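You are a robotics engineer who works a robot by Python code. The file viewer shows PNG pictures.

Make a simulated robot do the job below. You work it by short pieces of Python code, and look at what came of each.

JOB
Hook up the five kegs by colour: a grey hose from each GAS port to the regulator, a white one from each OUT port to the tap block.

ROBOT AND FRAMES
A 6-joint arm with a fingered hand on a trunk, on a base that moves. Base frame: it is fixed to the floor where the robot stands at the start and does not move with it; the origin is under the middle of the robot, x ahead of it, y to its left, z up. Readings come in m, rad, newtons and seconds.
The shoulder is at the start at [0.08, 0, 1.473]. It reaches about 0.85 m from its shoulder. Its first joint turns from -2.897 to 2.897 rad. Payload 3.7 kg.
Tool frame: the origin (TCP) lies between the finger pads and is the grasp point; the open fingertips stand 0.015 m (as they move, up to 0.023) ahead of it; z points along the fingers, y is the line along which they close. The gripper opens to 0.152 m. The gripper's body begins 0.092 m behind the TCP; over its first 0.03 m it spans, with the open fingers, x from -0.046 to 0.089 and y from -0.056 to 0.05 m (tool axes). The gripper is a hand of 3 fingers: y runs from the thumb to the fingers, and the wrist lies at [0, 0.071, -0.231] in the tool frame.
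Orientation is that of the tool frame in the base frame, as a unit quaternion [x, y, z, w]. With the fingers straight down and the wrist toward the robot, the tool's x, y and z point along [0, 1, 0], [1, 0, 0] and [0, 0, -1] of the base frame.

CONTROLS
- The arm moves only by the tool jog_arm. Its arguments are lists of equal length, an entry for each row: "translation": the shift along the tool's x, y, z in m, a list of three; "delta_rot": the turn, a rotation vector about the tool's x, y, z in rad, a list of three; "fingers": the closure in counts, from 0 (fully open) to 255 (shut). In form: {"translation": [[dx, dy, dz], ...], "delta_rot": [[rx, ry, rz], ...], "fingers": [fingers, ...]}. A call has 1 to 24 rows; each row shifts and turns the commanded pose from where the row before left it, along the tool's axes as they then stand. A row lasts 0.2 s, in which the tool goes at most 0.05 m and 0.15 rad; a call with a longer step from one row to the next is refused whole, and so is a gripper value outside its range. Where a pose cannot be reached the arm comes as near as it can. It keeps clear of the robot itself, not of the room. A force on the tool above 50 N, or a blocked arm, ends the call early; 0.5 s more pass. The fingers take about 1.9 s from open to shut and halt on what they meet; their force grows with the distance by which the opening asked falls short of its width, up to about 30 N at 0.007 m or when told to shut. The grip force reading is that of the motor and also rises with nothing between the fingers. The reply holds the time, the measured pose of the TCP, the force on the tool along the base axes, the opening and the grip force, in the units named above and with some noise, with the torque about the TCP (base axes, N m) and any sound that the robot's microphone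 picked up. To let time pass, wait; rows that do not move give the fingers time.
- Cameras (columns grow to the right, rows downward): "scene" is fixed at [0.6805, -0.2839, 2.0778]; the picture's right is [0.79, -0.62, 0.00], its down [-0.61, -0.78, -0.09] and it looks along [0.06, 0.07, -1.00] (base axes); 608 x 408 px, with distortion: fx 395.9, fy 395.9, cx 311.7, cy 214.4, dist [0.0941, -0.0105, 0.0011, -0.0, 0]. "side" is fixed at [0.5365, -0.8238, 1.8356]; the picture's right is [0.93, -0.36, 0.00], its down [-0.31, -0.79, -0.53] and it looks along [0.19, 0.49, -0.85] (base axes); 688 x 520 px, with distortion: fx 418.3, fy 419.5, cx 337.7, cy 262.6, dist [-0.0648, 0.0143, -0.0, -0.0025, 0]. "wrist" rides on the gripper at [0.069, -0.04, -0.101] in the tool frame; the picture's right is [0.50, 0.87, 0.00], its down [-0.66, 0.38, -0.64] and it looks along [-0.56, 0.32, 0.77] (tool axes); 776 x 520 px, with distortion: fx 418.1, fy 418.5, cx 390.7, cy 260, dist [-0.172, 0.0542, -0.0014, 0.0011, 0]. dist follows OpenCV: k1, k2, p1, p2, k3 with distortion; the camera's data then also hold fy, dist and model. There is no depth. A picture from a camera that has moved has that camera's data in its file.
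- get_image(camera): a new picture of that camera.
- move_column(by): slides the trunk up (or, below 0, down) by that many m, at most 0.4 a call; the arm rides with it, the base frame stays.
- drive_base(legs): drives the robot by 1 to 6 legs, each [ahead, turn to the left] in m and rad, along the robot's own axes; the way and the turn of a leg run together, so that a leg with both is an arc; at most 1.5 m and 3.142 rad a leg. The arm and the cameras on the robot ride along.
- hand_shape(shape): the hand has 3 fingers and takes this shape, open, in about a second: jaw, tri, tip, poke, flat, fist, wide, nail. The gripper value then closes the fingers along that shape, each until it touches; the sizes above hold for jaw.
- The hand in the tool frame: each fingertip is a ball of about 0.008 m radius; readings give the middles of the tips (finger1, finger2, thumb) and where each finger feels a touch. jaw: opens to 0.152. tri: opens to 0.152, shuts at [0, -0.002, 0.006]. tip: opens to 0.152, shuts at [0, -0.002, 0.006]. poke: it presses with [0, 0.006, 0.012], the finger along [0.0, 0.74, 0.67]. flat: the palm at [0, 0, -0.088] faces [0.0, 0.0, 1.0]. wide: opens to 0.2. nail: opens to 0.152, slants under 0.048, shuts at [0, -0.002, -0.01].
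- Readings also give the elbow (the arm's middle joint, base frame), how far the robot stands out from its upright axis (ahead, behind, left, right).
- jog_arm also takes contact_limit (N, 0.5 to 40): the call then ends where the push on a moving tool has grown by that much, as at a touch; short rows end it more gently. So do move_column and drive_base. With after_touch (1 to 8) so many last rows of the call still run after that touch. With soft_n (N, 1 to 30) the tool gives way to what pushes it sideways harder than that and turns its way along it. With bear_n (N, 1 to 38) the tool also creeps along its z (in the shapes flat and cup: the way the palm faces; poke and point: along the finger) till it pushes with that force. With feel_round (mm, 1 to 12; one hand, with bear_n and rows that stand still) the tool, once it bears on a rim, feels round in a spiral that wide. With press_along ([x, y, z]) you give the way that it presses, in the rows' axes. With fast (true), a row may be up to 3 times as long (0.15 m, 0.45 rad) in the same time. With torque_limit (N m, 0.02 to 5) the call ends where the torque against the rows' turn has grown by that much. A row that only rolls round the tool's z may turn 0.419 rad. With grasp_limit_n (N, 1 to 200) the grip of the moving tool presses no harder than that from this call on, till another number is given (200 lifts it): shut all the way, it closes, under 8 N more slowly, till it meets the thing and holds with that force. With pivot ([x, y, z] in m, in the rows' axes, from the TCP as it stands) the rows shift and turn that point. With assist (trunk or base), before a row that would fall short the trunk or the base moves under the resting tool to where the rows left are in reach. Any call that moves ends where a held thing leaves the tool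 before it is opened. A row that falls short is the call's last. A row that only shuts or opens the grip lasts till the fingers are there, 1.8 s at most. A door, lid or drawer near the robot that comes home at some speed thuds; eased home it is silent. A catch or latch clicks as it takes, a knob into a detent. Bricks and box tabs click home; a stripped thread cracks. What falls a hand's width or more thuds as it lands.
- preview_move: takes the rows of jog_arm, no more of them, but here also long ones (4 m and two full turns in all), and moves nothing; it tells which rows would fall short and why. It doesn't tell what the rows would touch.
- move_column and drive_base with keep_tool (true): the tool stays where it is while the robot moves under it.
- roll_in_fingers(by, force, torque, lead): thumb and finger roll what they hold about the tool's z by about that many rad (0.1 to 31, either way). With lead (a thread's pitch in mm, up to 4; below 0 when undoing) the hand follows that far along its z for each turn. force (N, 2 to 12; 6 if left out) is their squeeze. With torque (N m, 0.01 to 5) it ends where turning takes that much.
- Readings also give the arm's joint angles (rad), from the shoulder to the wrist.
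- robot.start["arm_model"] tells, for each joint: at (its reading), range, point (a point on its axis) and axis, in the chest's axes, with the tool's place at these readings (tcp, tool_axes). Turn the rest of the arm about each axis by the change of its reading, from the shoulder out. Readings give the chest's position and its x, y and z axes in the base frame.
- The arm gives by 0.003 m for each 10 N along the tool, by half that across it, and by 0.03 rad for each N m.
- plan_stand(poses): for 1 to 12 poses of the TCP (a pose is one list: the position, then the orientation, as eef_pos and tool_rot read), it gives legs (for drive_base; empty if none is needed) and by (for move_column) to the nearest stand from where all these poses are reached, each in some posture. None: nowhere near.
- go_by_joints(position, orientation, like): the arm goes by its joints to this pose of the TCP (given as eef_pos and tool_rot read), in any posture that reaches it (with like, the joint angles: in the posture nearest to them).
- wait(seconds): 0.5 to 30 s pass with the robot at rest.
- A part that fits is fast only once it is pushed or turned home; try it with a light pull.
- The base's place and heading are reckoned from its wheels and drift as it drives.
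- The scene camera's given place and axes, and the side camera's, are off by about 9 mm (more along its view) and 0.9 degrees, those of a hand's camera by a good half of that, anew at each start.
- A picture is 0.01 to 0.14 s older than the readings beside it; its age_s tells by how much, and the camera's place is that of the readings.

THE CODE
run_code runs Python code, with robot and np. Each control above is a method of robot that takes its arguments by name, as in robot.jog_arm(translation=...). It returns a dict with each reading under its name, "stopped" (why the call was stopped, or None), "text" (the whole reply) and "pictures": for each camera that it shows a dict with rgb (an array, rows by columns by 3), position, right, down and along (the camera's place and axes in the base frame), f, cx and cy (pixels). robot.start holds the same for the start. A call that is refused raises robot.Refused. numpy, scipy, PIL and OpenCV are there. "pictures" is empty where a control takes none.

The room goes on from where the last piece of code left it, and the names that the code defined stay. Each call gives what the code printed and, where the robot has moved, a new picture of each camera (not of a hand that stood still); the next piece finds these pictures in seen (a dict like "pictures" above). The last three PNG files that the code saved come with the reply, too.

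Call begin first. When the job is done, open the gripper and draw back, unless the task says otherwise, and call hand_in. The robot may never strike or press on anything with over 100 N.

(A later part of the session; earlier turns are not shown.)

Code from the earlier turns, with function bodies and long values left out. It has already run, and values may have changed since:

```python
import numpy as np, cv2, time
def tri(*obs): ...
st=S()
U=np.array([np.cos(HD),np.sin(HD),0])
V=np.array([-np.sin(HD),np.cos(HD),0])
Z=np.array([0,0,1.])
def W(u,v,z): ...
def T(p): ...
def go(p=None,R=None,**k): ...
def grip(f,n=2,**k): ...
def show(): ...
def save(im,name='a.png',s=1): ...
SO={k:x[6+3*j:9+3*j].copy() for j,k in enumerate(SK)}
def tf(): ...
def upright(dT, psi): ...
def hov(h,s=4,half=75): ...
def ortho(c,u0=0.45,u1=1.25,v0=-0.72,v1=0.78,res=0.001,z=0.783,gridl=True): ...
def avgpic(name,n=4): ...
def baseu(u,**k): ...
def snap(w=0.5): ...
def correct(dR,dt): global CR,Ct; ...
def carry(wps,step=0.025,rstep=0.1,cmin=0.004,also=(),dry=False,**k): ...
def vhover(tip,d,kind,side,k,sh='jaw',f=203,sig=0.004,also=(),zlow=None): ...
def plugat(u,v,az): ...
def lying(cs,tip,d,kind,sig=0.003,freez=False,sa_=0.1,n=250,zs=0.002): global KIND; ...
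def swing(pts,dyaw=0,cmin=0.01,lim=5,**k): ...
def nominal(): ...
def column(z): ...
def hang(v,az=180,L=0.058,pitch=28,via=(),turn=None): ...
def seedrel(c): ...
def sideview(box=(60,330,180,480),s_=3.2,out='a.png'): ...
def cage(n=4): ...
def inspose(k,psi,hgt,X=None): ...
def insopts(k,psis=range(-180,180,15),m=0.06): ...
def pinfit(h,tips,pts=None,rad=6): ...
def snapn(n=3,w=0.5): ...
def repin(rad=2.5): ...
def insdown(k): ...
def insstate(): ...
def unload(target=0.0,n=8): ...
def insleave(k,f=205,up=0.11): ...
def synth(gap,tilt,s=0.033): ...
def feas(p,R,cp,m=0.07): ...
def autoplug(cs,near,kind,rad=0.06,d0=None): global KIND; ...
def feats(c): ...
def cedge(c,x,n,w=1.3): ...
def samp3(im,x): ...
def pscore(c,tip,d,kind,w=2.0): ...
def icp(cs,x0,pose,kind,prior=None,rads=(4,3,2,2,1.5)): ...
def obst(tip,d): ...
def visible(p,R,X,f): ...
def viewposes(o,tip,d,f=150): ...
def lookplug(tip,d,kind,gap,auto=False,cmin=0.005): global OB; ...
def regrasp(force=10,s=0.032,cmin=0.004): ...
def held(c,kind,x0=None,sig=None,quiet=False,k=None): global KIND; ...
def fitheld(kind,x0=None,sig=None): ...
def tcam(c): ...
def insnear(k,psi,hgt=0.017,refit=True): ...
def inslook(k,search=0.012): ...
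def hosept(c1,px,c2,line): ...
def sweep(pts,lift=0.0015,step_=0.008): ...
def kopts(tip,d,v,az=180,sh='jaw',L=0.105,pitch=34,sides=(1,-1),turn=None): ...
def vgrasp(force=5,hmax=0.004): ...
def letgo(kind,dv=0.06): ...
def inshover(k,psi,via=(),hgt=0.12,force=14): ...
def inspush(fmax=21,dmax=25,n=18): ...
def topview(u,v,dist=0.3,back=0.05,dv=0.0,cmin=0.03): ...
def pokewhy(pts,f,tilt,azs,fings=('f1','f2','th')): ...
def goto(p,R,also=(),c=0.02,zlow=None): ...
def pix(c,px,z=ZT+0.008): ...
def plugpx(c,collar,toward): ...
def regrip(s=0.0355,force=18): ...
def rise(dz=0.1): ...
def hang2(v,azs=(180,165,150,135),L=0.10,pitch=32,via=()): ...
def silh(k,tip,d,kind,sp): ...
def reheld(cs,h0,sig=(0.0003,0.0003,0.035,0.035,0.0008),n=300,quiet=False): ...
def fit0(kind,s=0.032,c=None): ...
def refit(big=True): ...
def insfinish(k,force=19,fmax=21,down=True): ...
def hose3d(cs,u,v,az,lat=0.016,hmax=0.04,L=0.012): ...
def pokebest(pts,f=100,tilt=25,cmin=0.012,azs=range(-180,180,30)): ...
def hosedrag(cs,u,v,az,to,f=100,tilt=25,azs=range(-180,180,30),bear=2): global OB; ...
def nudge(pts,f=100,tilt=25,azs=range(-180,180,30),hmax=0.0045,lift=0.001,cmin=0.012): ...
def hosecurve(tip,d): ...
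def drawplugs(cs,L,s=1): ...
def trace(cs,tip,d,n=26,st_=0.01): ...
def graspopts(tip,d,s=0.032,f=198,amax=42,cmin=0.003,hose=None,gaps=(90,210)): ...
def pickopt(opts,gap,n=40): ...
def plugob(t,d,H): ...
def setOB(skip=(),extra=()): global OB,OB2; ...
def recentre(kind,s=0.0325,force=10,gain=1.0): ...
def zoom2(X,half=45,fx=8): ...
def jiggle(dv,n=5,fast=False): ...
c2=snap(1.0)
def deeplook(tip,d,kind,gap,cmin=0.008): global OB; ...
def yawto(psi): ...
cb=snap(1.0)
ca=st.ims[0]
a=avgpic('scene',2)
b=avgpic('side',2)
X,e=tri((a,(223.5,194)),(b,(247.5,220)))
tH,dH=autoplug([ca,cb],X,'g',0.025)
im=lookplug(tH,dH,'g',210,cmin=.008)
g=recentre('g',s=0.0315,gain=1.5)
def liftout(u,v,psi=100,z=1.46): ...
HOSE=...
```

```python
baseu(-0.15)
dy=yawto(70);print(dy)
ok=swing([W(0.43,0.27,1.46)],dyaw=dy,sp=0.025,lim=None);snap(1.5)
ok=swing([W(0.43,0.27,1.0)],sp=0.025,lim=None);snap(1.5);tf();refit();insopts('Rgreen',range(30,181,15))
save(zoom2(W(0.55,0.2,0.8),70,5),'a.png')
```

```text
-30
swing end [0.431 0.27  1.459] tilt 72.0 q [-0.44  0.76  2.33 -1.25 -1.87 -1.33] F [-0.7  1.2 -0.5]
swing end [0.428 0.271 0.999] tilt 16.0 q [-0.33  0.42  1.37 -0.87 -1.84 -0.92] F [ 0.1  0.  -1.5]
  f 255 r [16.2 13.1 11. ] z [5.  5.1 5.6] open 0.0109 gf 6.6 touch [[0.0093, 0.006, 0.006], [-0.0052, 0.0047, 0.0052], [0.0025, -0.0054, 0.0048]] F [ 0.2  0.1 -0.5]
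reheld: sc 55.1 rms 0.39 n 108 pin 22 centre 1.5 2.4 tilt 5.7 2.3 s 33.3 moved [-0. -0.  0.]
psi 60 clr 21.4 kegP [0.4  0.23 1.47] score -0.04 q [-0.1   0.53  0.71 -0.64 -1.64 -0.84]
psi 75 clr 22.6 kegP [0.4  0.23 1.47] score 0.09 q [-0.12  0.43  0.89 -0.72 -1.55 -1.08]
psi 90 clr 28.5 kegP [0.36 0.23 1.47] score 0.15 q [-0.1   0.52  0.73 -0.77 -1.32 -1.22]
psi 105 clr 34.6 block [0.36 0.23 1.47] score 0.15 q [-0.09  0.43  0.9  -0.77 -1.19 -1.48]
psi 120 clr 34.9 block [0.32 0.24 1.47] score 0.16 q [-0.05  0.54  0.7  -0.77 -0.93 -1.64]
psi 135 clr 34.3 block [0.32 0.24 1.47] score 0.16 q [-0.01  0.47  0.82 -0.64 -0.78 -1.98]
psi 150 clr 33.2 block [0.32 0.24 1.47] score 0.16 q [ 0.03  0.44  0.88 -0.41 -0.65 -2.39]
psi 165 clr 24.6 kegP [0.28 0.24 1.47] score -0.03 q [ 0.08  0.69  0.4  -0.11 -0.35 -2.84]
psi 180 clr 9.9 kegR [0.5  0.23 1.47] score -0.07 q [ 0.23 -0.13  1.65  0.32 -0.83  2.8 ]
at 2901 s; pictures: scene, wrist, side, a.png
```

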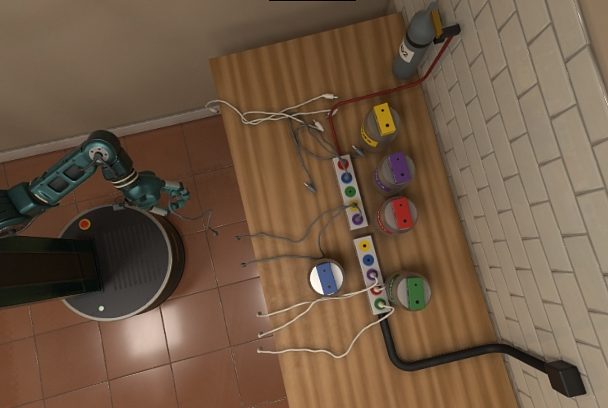

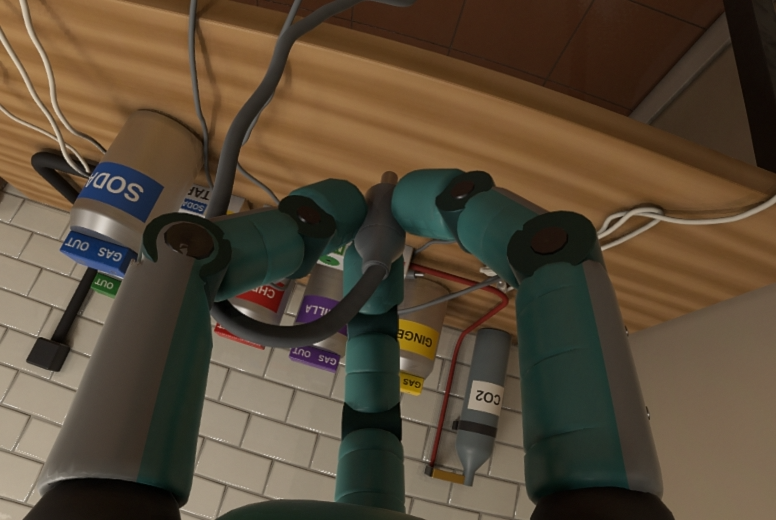

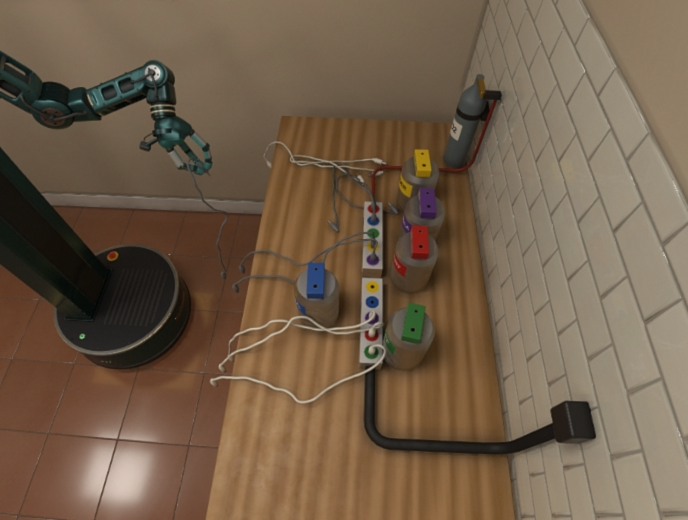

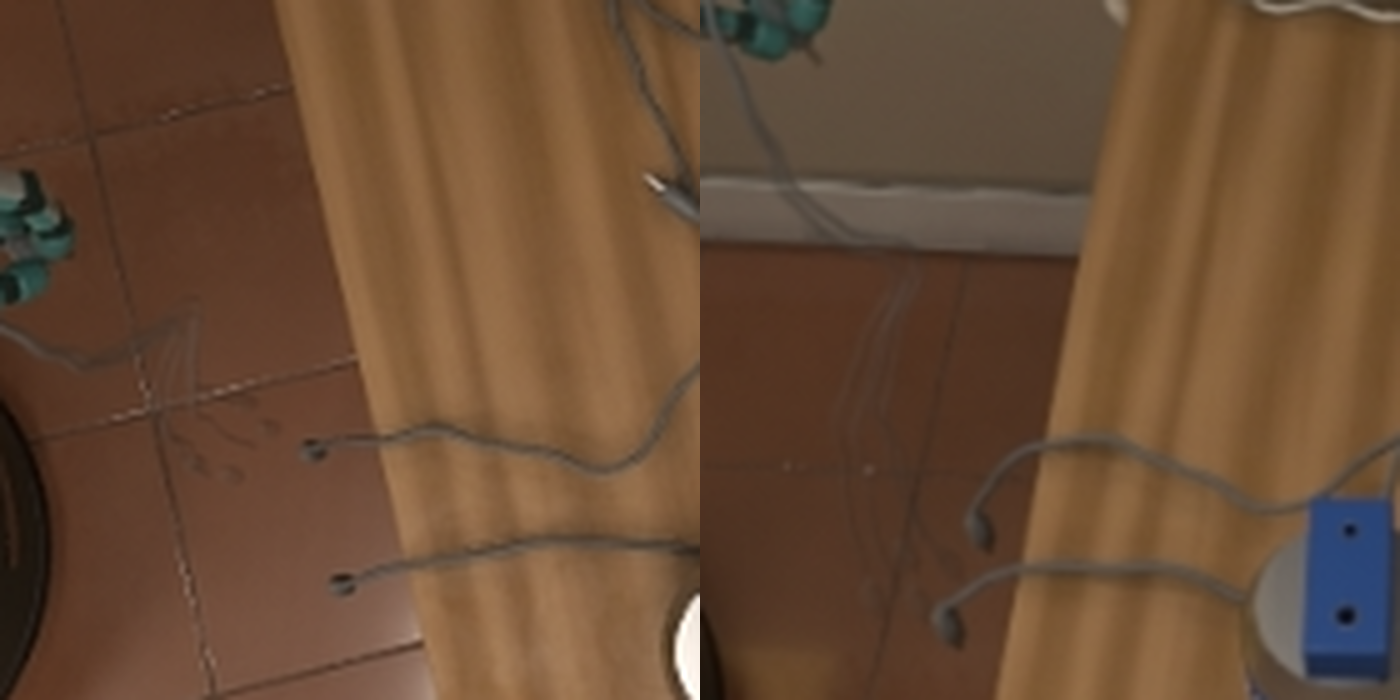

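```python
psi=95;R=upright(st.dT,psi);k='Rgreen'
p,_=inspose(k,psi,0.11)
ok=carry([(W(0.50,0.29,1.0),R),(W(0.72,0.26,0.99),R),(p,R)],step=0.02,also=[inspose(k,psi,-0.045)]);print(ok);refit();cage()
st.cA=st.c;im=inshover(k,psi,hgt=0.09);save(im,'b.png');tf()
```

```text
stand -> [-0.102  0.243  1.474]
  stand -> [0.039 0.24  1.474]
  stand -> [0.197 0.238 1.474]
  stand -> [0.397 0.234 1.473]
True
reheld: sc 50.2 rms 0.45 n 100 pin 18 centre 3.0 2.1 tilt 4.2 3.2 s 33.3 moved [ 0. -0. -0.]
cage centre [3.  2.6] R 7.7 gaps [121. 147.  91.] gf 6.7
reheld: sc 48.6 rms 0.43 n 100 pin 17 centre 2.6 2.5 tilt 4.0 2.6 s 34.1 moved [-0.5  0.1  0.8]
hole q 0.76 off nominal [ -2.7 -10.6   0. ] tip-hole [ 4.  11.3 26.4]
reheld: sc 45.4 rms 0.52 n 95 pin 17 centre 2.7 2.6 tilt 3.0 2.1 s 34.7 moved [-0.5 -0.2  0.7]
hole q 0.76 off nominal [ -2.9 -10.7   0. ] tip-hole [ 1.6  0.7 16.3]
  f 255 r [17.2 12.1 10.3] z [7.5 4.  4.5] open 0.01 gf 9.9 touch [[0.0101, 0.0059, 0.007], [-0.0038, 0.0041, 0.0051], [0.0014, -0.0056, 0.005]] F [-0.3  0.6  0.2]
at 2952 s; pictures: scene, wrist, side, b.png
```

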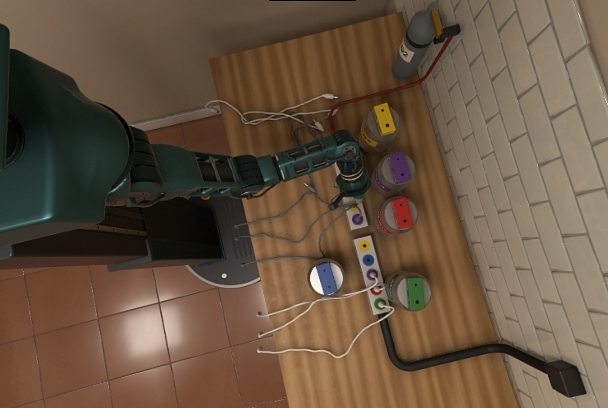

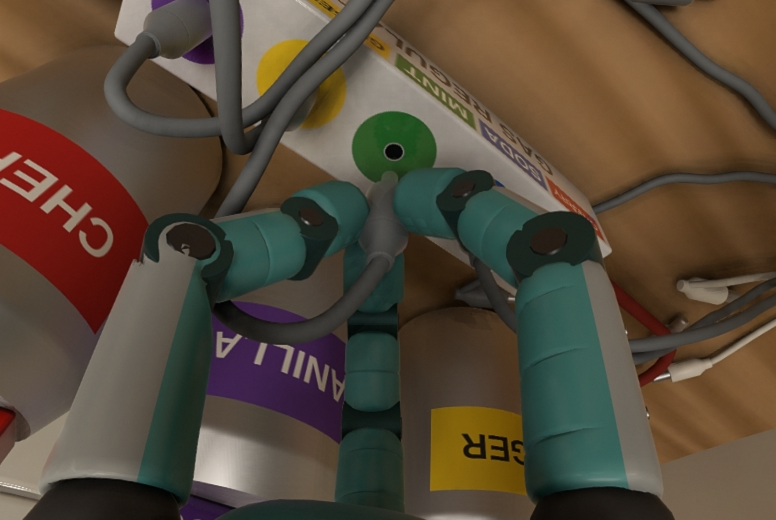

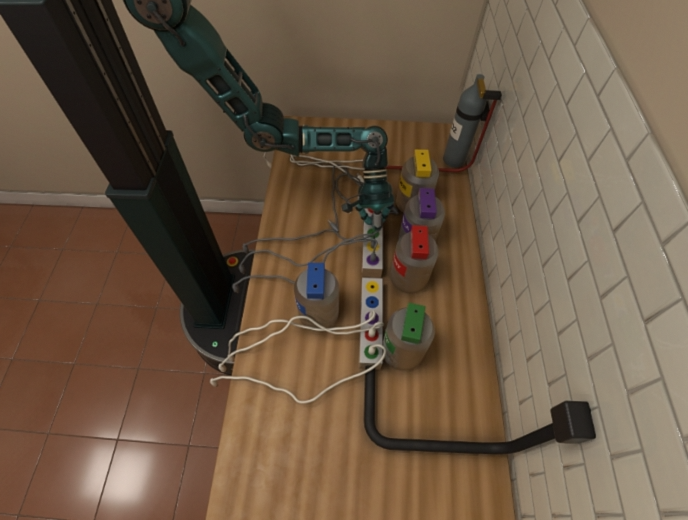

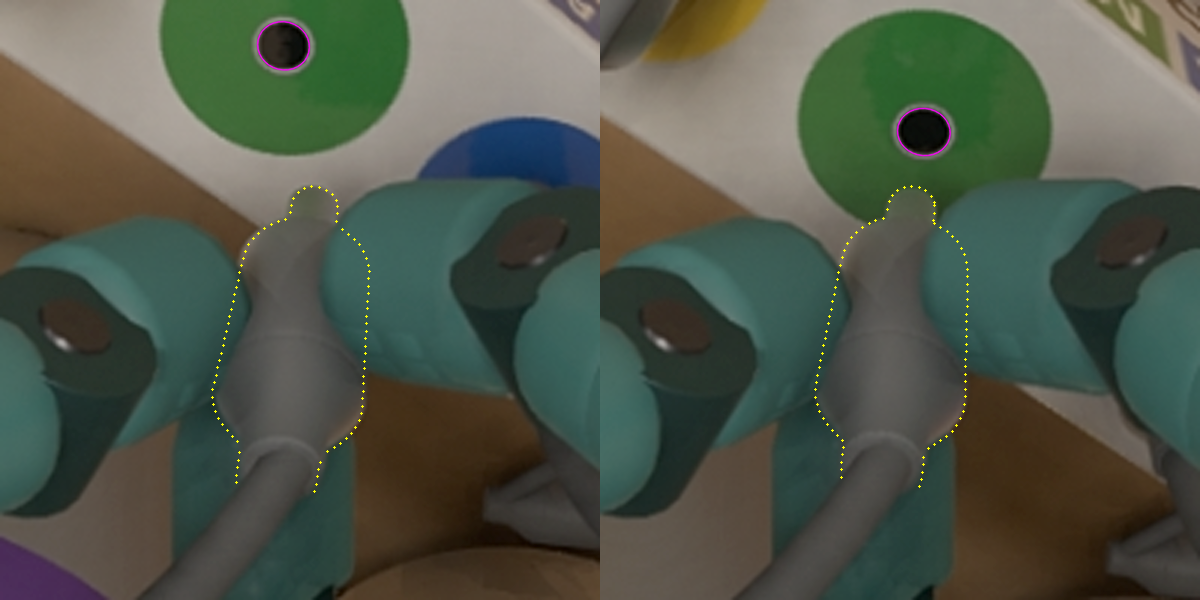

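```python
def fixframe(k):
    e=SO[k]-st.Y;e[2]=0;correct(np.eye(3),e);st.Y=st.Y+e
def seat(k,regr=None,force=19):
    dep=insdown(k)
    if dep<2.2: print('NOT IN');return False
    x=st.h['x']
    if regr is None: regr=x[4]<0.0325 or np.hypot(x[0],x[1]+0.0005)>0.003
    inspush(7,10,8);snap();dep=insstate()
    if dep<6.5: print('NOT DEEP');return False
    if regr: regrip(force=force)
    else: grip(255,3,grasp_limit_n=force)
    ok=inspush(21,25,20);snap();insstate();return ok
ok=seat(k);print(ok)
if ok:
    fixframe(k);c=insleave(k,f=212,up=0.13);TAILS=[-0.14,-0.19,-0.235,0.13,0.06,0.18,0.62];setOB()
    grip(0,3);rise(0.1);cT=topview(0.80,0.42,0.30,0.05);save(ortho(cT,0.56,1.04,0.15,0.68,0.0005),'a.png')
```

```text
left [ 0.6 -0.  -0. ]
STOPPED: stopped in row 9: the force on the tool changed by as much as was asked; th
tip-hole [-0.  -0.2 -6.8] F [ 1.1 -0.3 -0.4] touch [[10.0, 5.2, 7.0], [-4.1, 3.8, 4.7], [0.7, -4.9, 4.9]]
6.7:1(1) 5.6:4(1) 8.4:5(0) 9.8:4(1) 11.1:4(1)
tip-hole [  0.9  -0.2 -10.9] F [0.1 0.  4.1] touch [[9.6, 5.8, 7.1], [-4.2, 5.0, 5.6], [1.3, -3.9, 4.6]]
  unload depth 11.0 F [ 1.2 -0.   0.2]
tip-hole [  0.4  -0.1 -10.4] F [-0.8  0.4 -0.4] touch [[1.6, 0.8, 6.1], [-11.2, 3.2, 5.9], [-3.4, -10.6, 5.5]]
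  >> heard: snap
10.7:1(1) 12.0:4(2) 12.2:6(3) 12.4:8(2) 11.4:10(3) 11.8:14(3) 13.4:16(3) 13.8:19(4) 14.2:20(4) 14.4:21(3) 18.5:15(2)
tip-hole [ -0.8   0.4 -19.2] F [-2.3  1.6 14.1] touch [[2.1, 1.0, 4.7], [-9.8, 3.4, 5.3], [-2.9, -9.2, 4.7]]
True
  unload depth 19.0 F [ 1.1 -0.2  0.1]
  unload depth 18.4 F [-0.3  0.1 -3.1]
  unload depth 18.6 F [-1.7  0.4 -0.8]
pull test ok ['Rblue', 'Rgreen', 'Rpurple', 'Rred', 'Ryellow', 'Tgreen', 'Tpurple', 'Tred']
at 3014 s; pictures: scene, wrist, side, a.png
```

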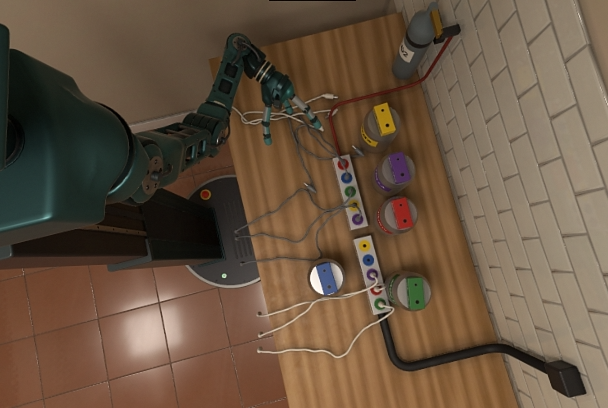

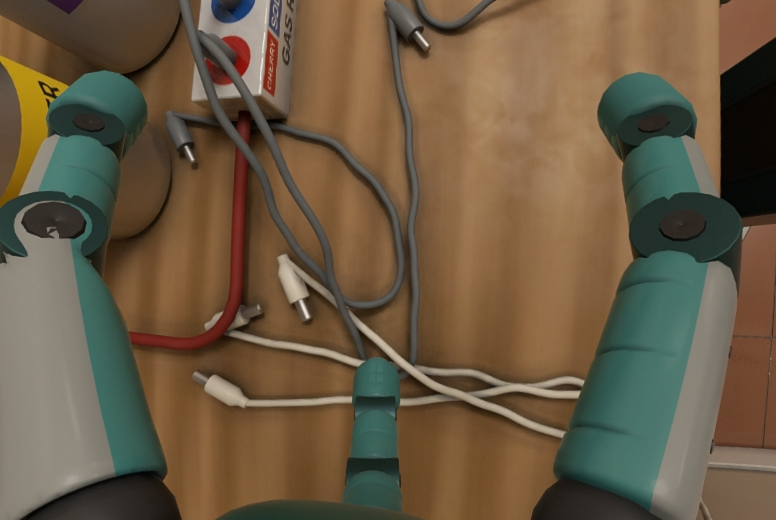

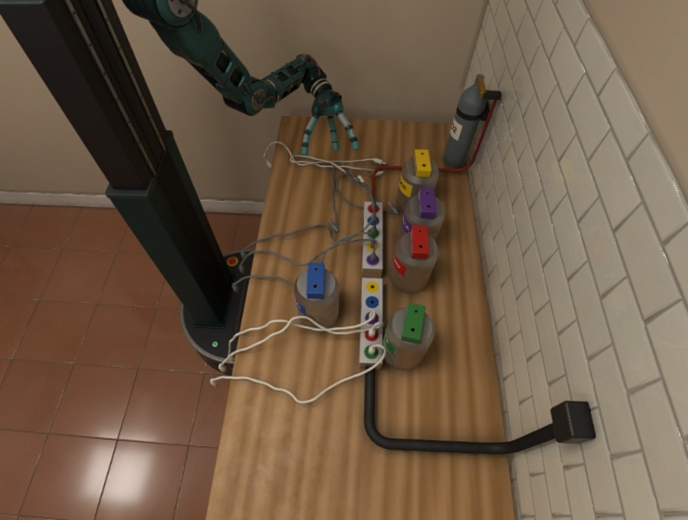

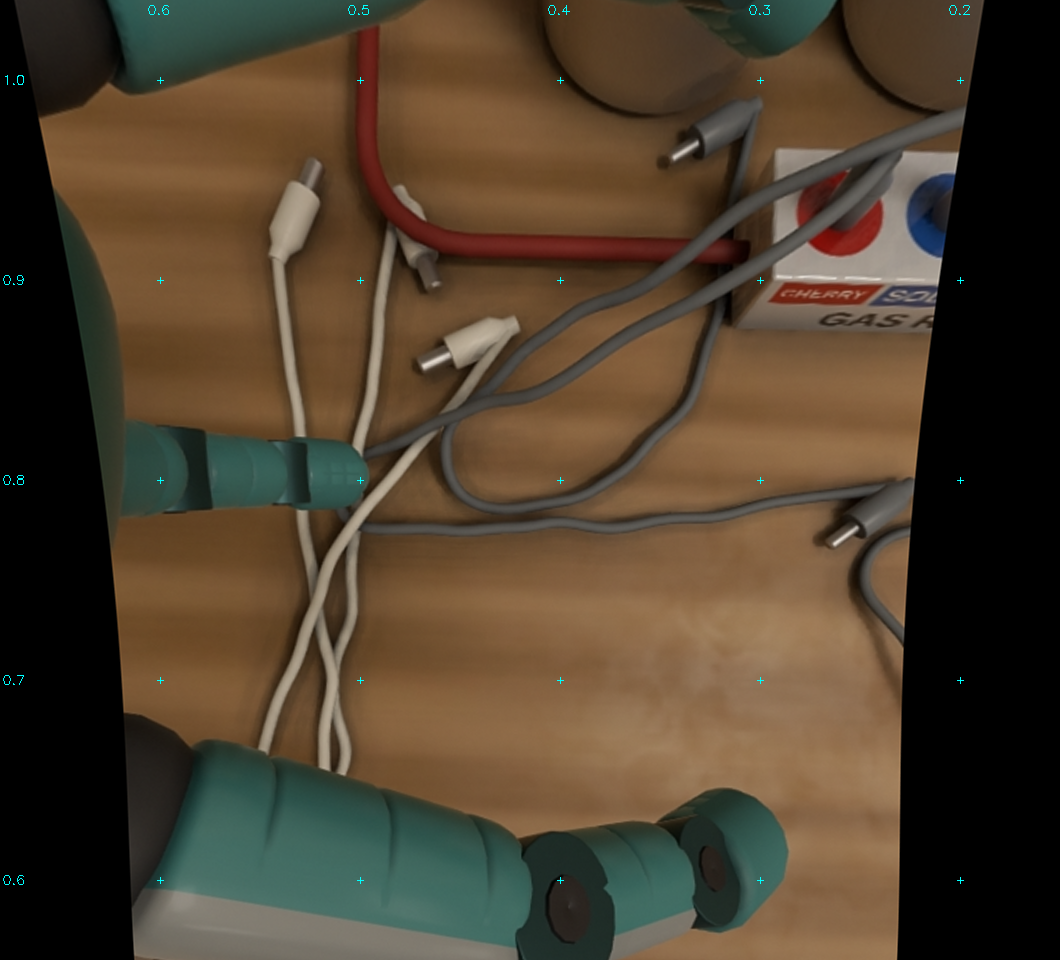

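```python
c2=topview(0.69,0.53,0.22,0.03);save(ortho(c2,0.55,0.86,0.42,0.66,0.0003),'a.png')
```

```text
Traceback (most recent call last):
  File "code267", line 1, in <module>
    c2=topview(0.69,0.53,0.22,0.03);save(ortho(c2,0.55,0.86,0.42,0.66,0.0003),'a.png')
Exception: no top view
at 3014 s; pictures: none, as the robot has not moved
```

```python
c2=topview(0.69,0.53,0.27,0.03,dv=-0.03);save(ortho(c2,0.55,0.86,0.42,0.66,0.0003),'a.png')
```

```text
at 3016 s; pictures: scene, wrist, side, a.png
```

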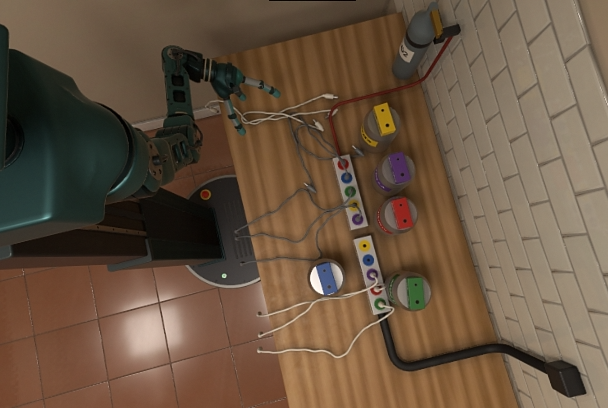

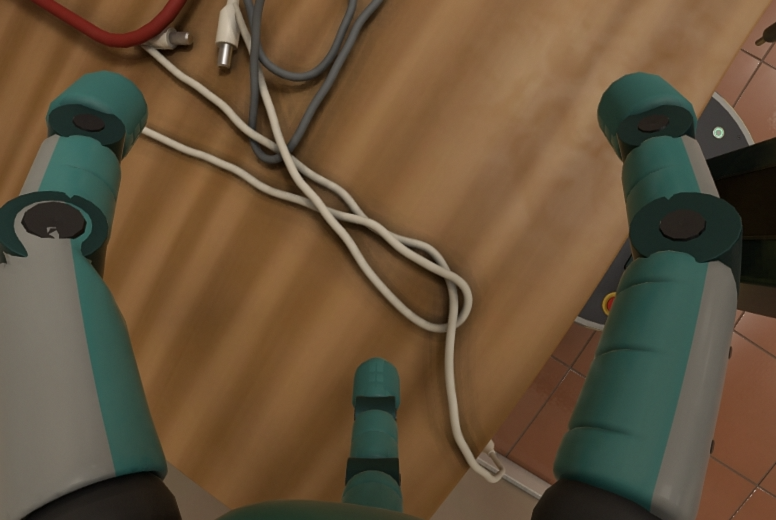

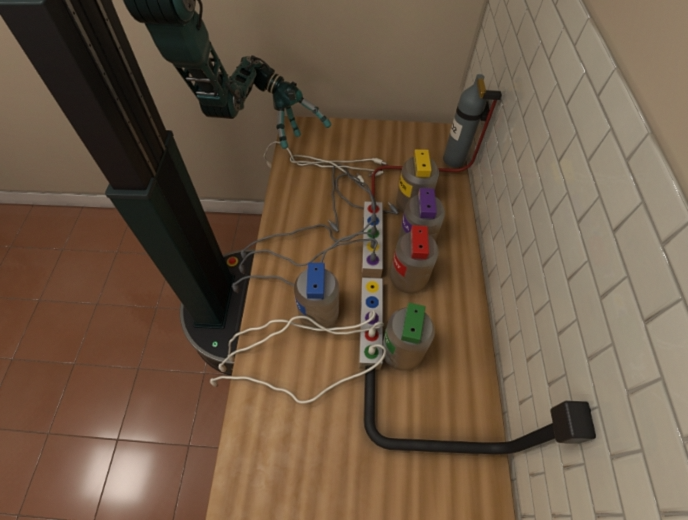

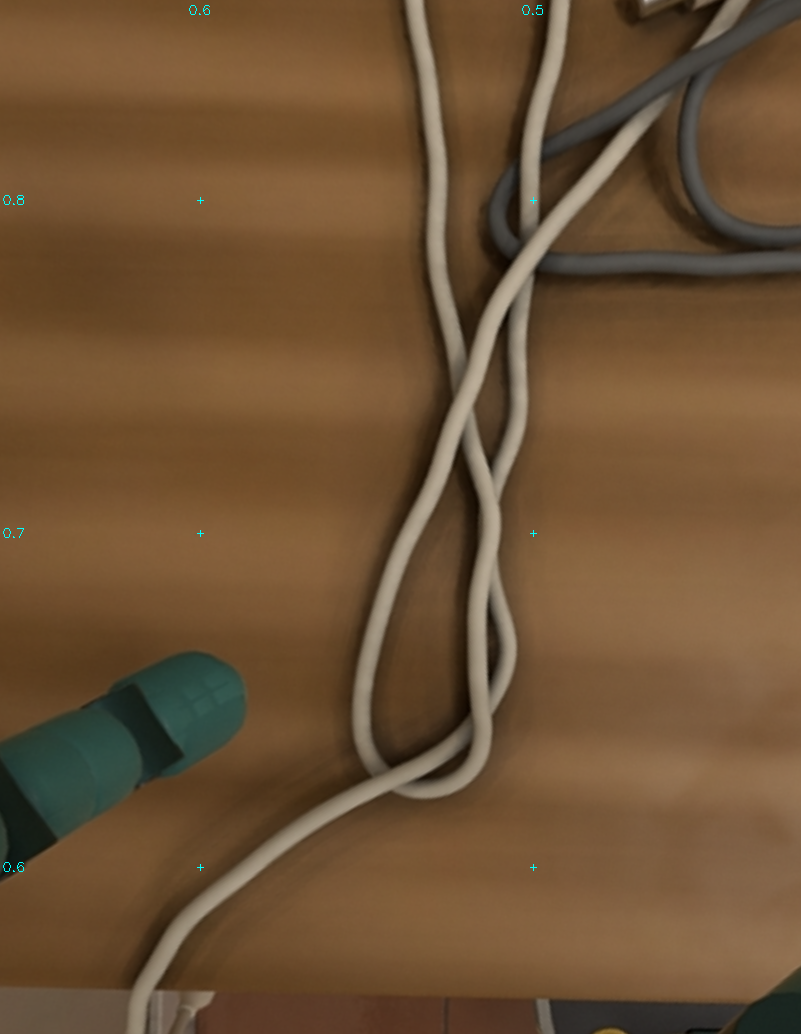

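```python
TAILS=[-0.14,-0.19,-0.235,0.13,0.06,0.18,0.62];setOB()
ok,im=nudge([(0.668,0.533),(0.70,0.56),(0.77,0.62),(0.81,0.67)],azs=range(-180,180,30),hmax=0.005,lift=0.001)
print(ok);save(im,'b.png')
grip(0,3);cT=topview(0.78,0.55,0.32,0.05,dv=-0.05);save(ortho(cT,0.55,1.02,0.33,0.78,0.0005),'a.png')
```

```text
poke (np.float64(0.213392213548867), 'f1', -120)
  stand -> [0.438 0.243 1.422]
STOPPED: stopped in row 17: the force on the tool changed by as much as was asked; t
touch height 0.5 [[0.0474, 0.0292, 0.016], None, None]
True
at 3048 s; pictures: scene, wrist, side, b.png, a.png
```

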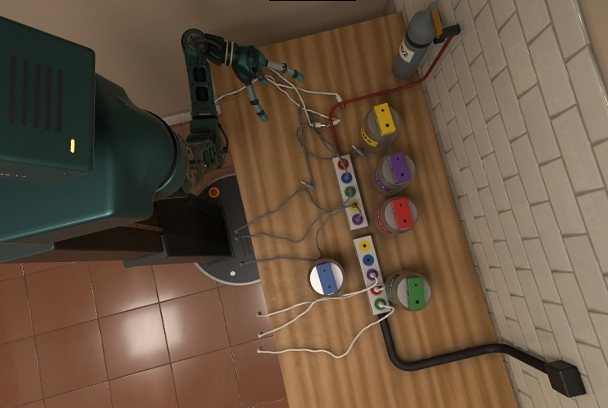

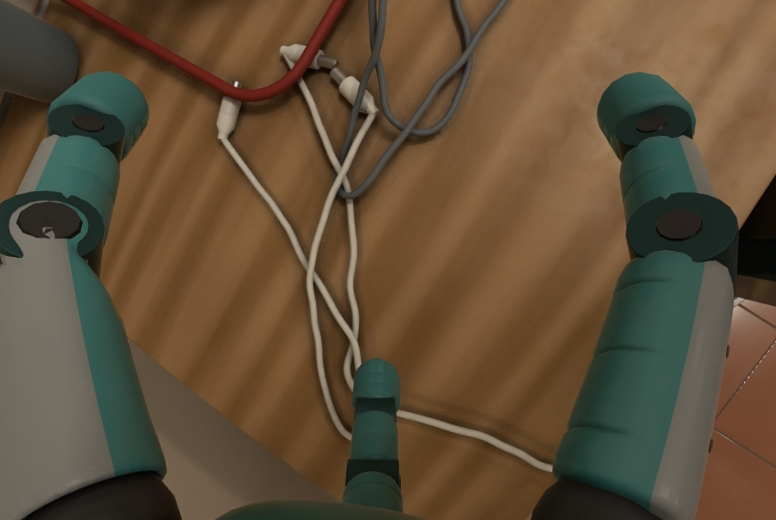

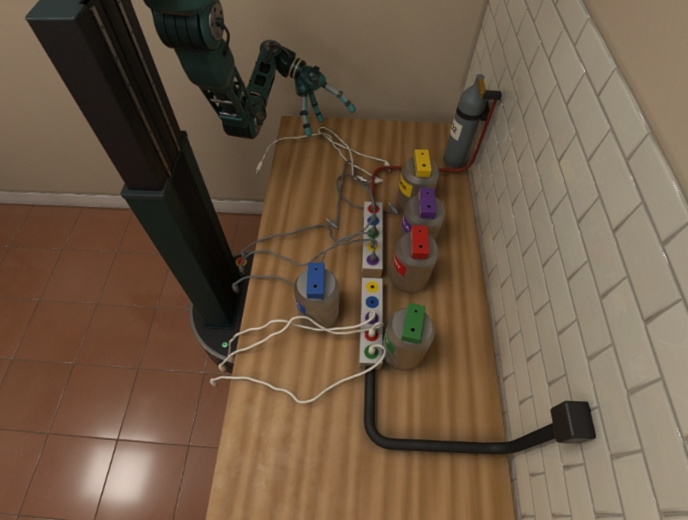

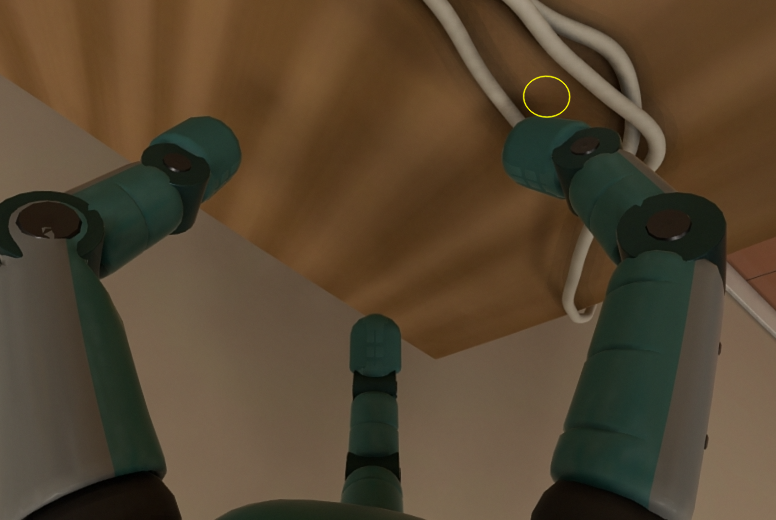

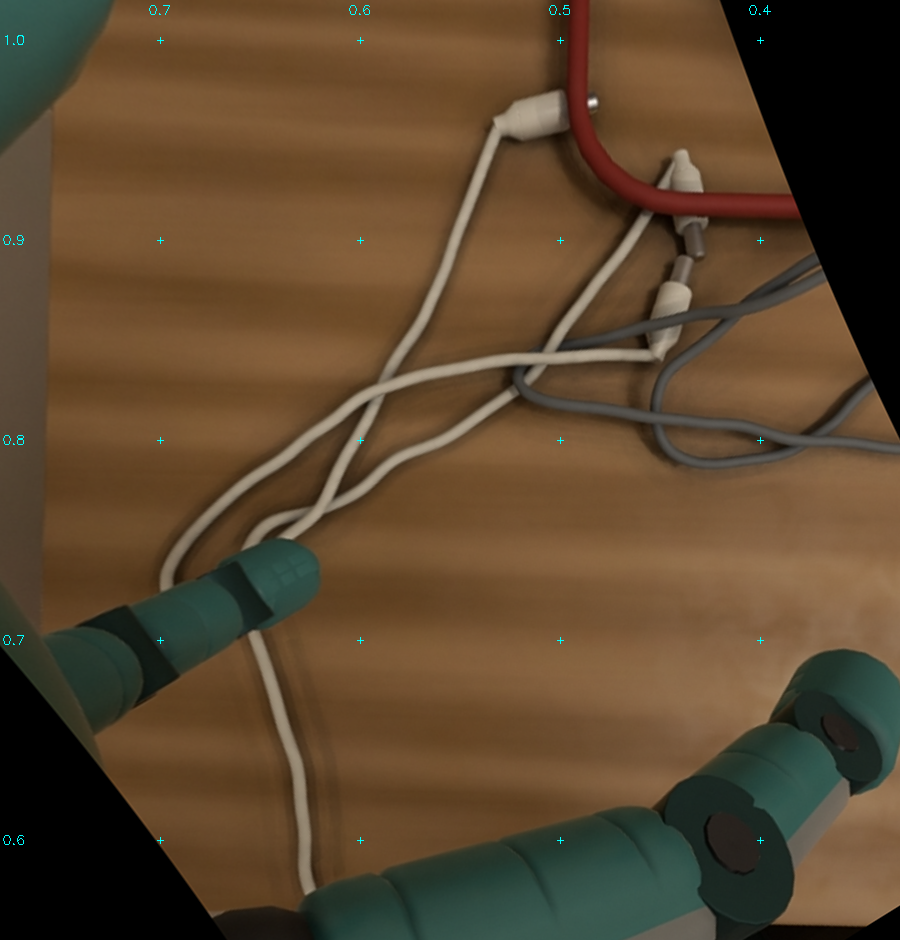

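```python
cT=topview(0.76,0.28,0.29,0.05);save(ortho(cT,0.55,0.95,0.10,0.52,0.0005),'a.png')
```

```text
stand -> [0.361 0.245 1.47 ]
at 3054 s; pictures: scene, wrist, side, a.png
```

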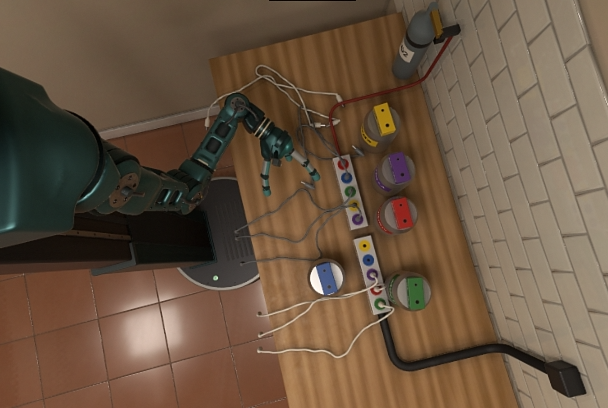

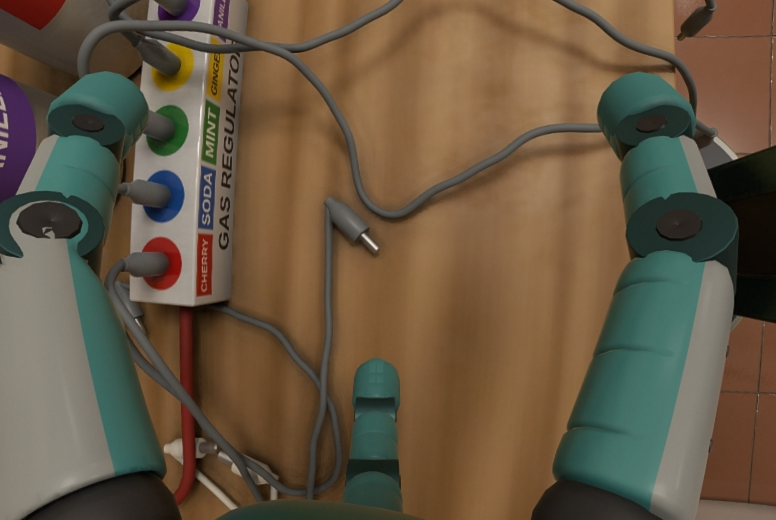

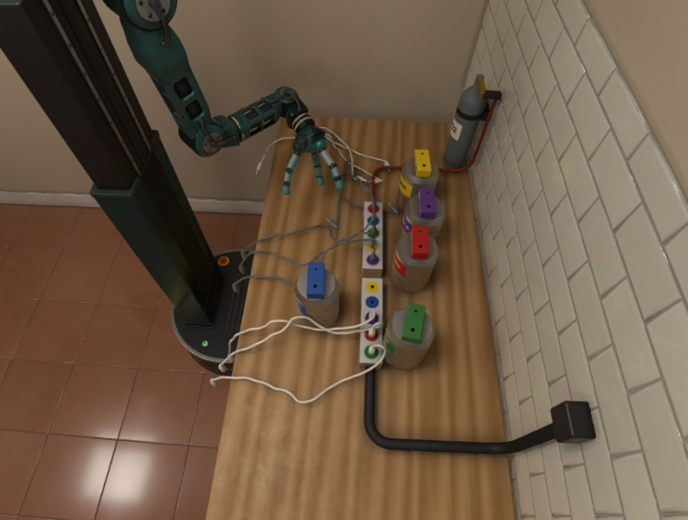

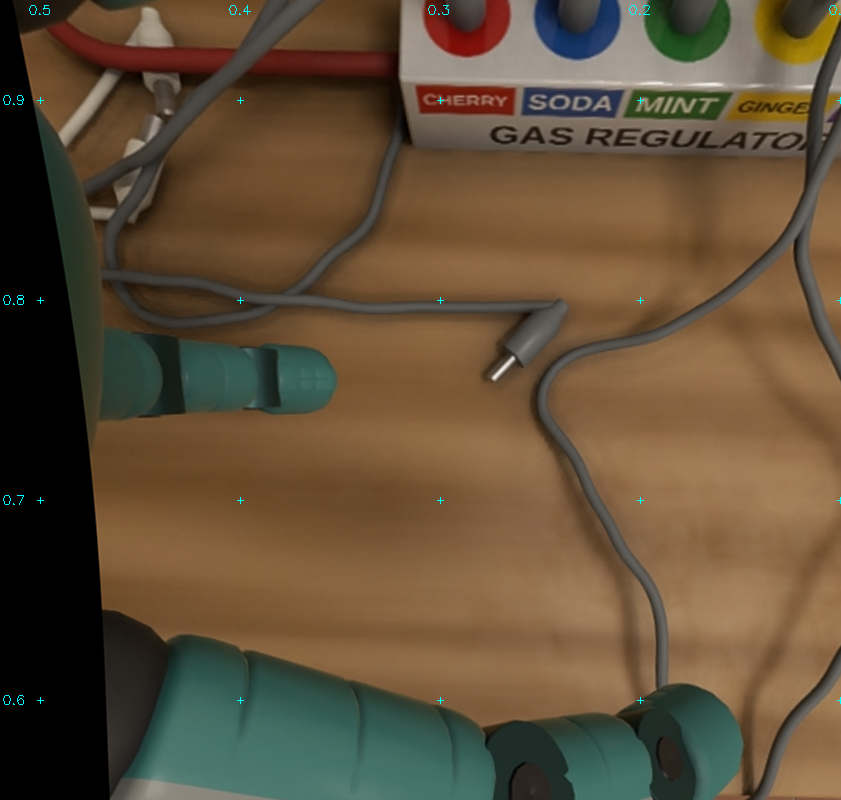

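```python
ok=hosedrag([cT],0.797,0.30,90,[(0.76,0.345),(0.70,0.39),(0.65,0.44)]);print(ok)
grip(0,3);cT=topview(0.73,0.40,0.29,0.05);save(ortho(cT,0.55,0.95,0.20,0.62,0.0005),'a.png')
```

```text
poke (np.float64(0.2547057660482369), 'f2', 90)
hose3d score 0.98 [0.7962 0.3    0.785 ] az 90
STOPPED: stopped in row 14: the force on the tool changed by as much as was asked; t
touch height 4.6 None
 at [0.76  0.296 0.822] F [-0.  -1.2  1.9]
 at [0.699 0.343 0.822] F [ 0.5 -0.3  1.4]
 at [0.65  0.392 0.822] F [-0.1 -0.8  2.1]
True
at 3077 s; pictures: scene, wrist, side, a.png
```

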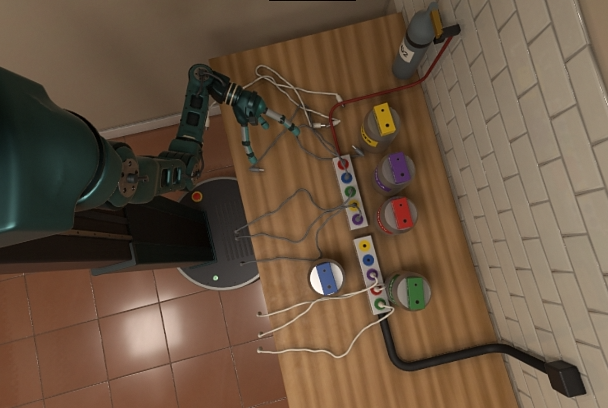

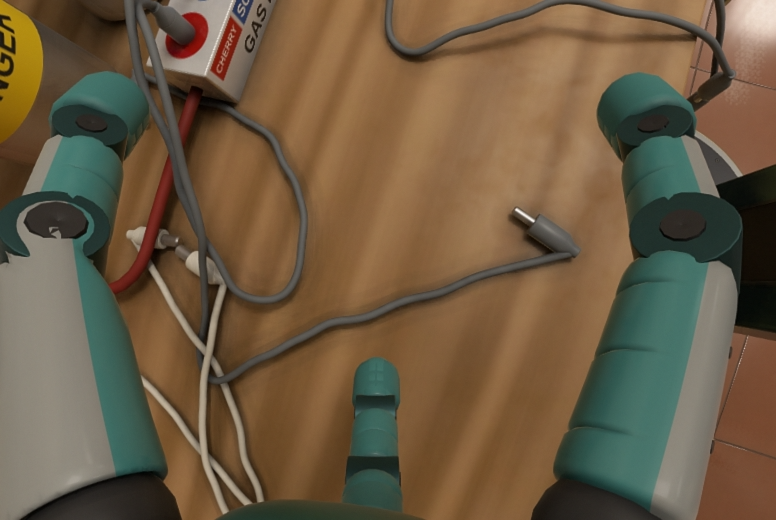

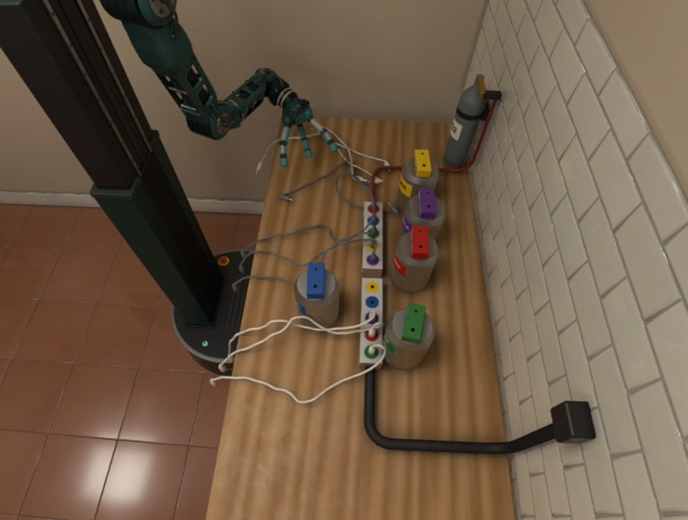

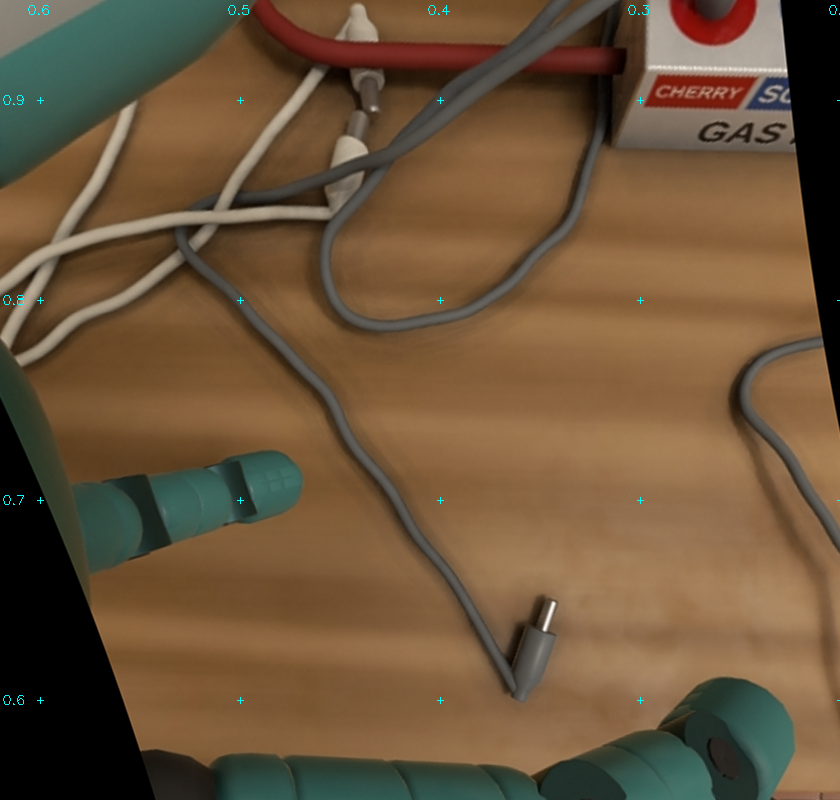

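```python
ok,im=nudge([(0.650,0.368),(0.638,0.345),(0.618,0.325),(0.600,0.322)],azs=range(-180,180,30));print(ok)
grip(0,3);cT=topview(0.64,0.36,0.27,0.02);save(ortho(cT,0.52,0.86,0.20,0.56,0.0005),'a.png')
```

```text
poke (np.float64(0.28388828289988016), 'f2', 90)
  stand -> [0.318 0.247 1.47 ]
STOPPED: stopped in row 17: the force on the tool changed by as much as was asked; t
touch height -0.0 [None, [-0.0487, 0.027, 0.0154], None]
True
at 3099 s; pictures: scene, wrist, side, a.png
```

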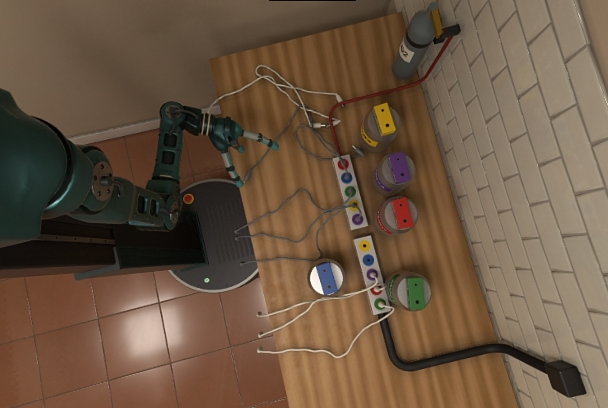

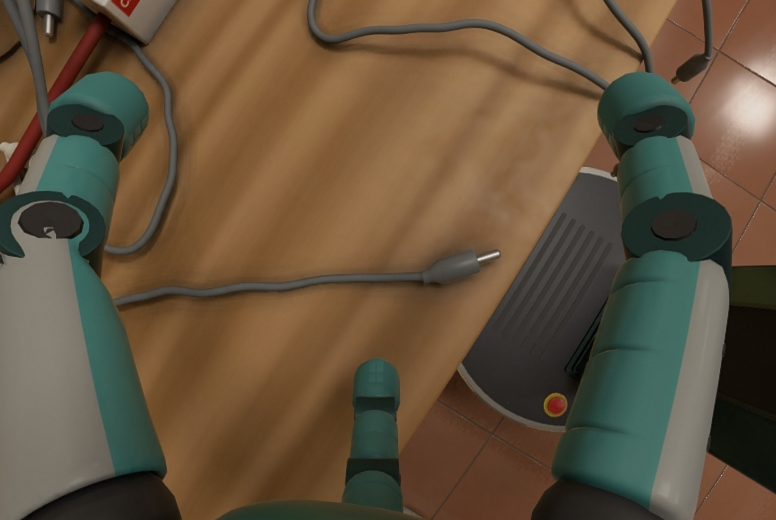

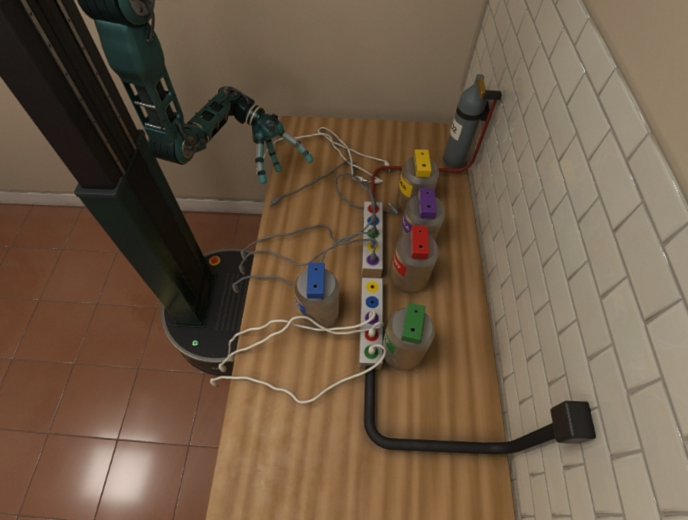

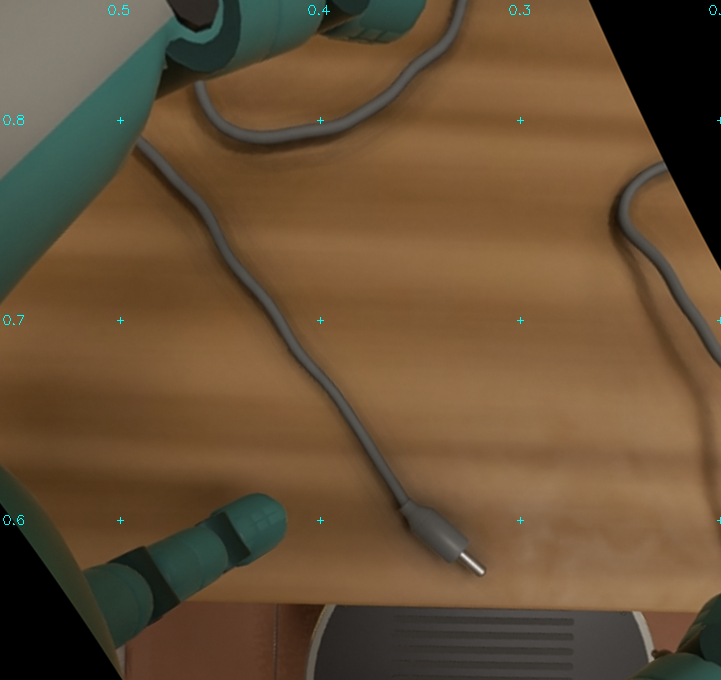

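```python
tip,d=lying(cT,*plugat(0.573,0.319,-132),'g',0.003)
kopts(tip,d,0.42)
```

```text
fit score 0.85 rms 0.37 n 94 tip [0.574  0.3196 0.787 ] az -132.3 el 0.0 moved [ 1.   0.6 -0. ]
side 1 k 0 phi -42 [0.24 0.25 1.47] q7 1.64 clr 0.195 block hang (2, array([-0.15,  0.25,  1.22]))
side 1 k 2 phi -162 [0.24 0.25 1.47] q7 -1.57 clr 0.233 block hang (1, array([0.04, 0.25, 1.42]))
side -1 k 0 phi 138 [0.16 0.25 1.47] q7 -0.75 clr 0.219 block hang (3, array([0.08, 0.25, 1.47]))
side -1 k 1 phi -102 [0.   0.25 1.42] q7 2.80 clr 0.205 block hang fails at 0/15
side -1 k 2 phi 18 [0.2  0.25 1.47] q7 0.76 clr 0.219 block hang (2, array([0.04, 0.25, 1.42]))
at 3099 s; pictures: none, as the robot has not moved
```

```python
im=vhover(tip,d,'g',-1,2);save(im,'c.png')
if st.fit>0.5:
    ok=vgrasp(6);print(ok)
    if ok:
        nominal();ok=hang(0.40,az=180,L=0.115,pitch=34)
        if ok: tH,dH=letgo('g')
        save(zoom2(W(0.72,0.48,0.8),60,6),'a.png')
```

```text
stand -> [0.201 0.248 1.471]
fit score 0.72 rms 0.36 n 135 tip [0.5759 0.3216 0.787 ] az -132.1 el 0.0 moved [ 1.9  2.  -0. ]
STOPPED: stopped in row 14: the force on the tool changed by as much as was asked; t
touch height 2.5 [None, None, [-0.0046, -0.0257, 0.0154]]
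  f 255 r [17.2 15.8 17. ] z [5.5 5.1 6.2] open 0.0192 gf 4.0 touch [[0.0129, 0.003, 0.0056], [-0.0143, 0.0036, 0.005], [-0.0002, -0.0106, 0.0058]] F [-0.2 -0.1 -0. ]
True
  stand -> [0.122 0.249 1.422]
  stand -> [0.041 0.252 1.47 ]
  f 255 r [17.5 16.8 17. ] z [5.9 5.9 6.2] open 0.0179 gf 4.3 touch [[0.0117, 0.0029, 0.0063], [-0.0138, 0.0044, 0.006], [0.0, -0.0112, 0.0056]] F [ 0.7  0.1 -0.5]
fit score 0.80 rms 0.38 n 150 tip [0.4843 0.3961 0.6565] az -172.6 el -68.0 moved [-4.4  1.9  2.2]
at 3148 s; pictures: scene, wrist, side, c.png, b.png, a.png
```

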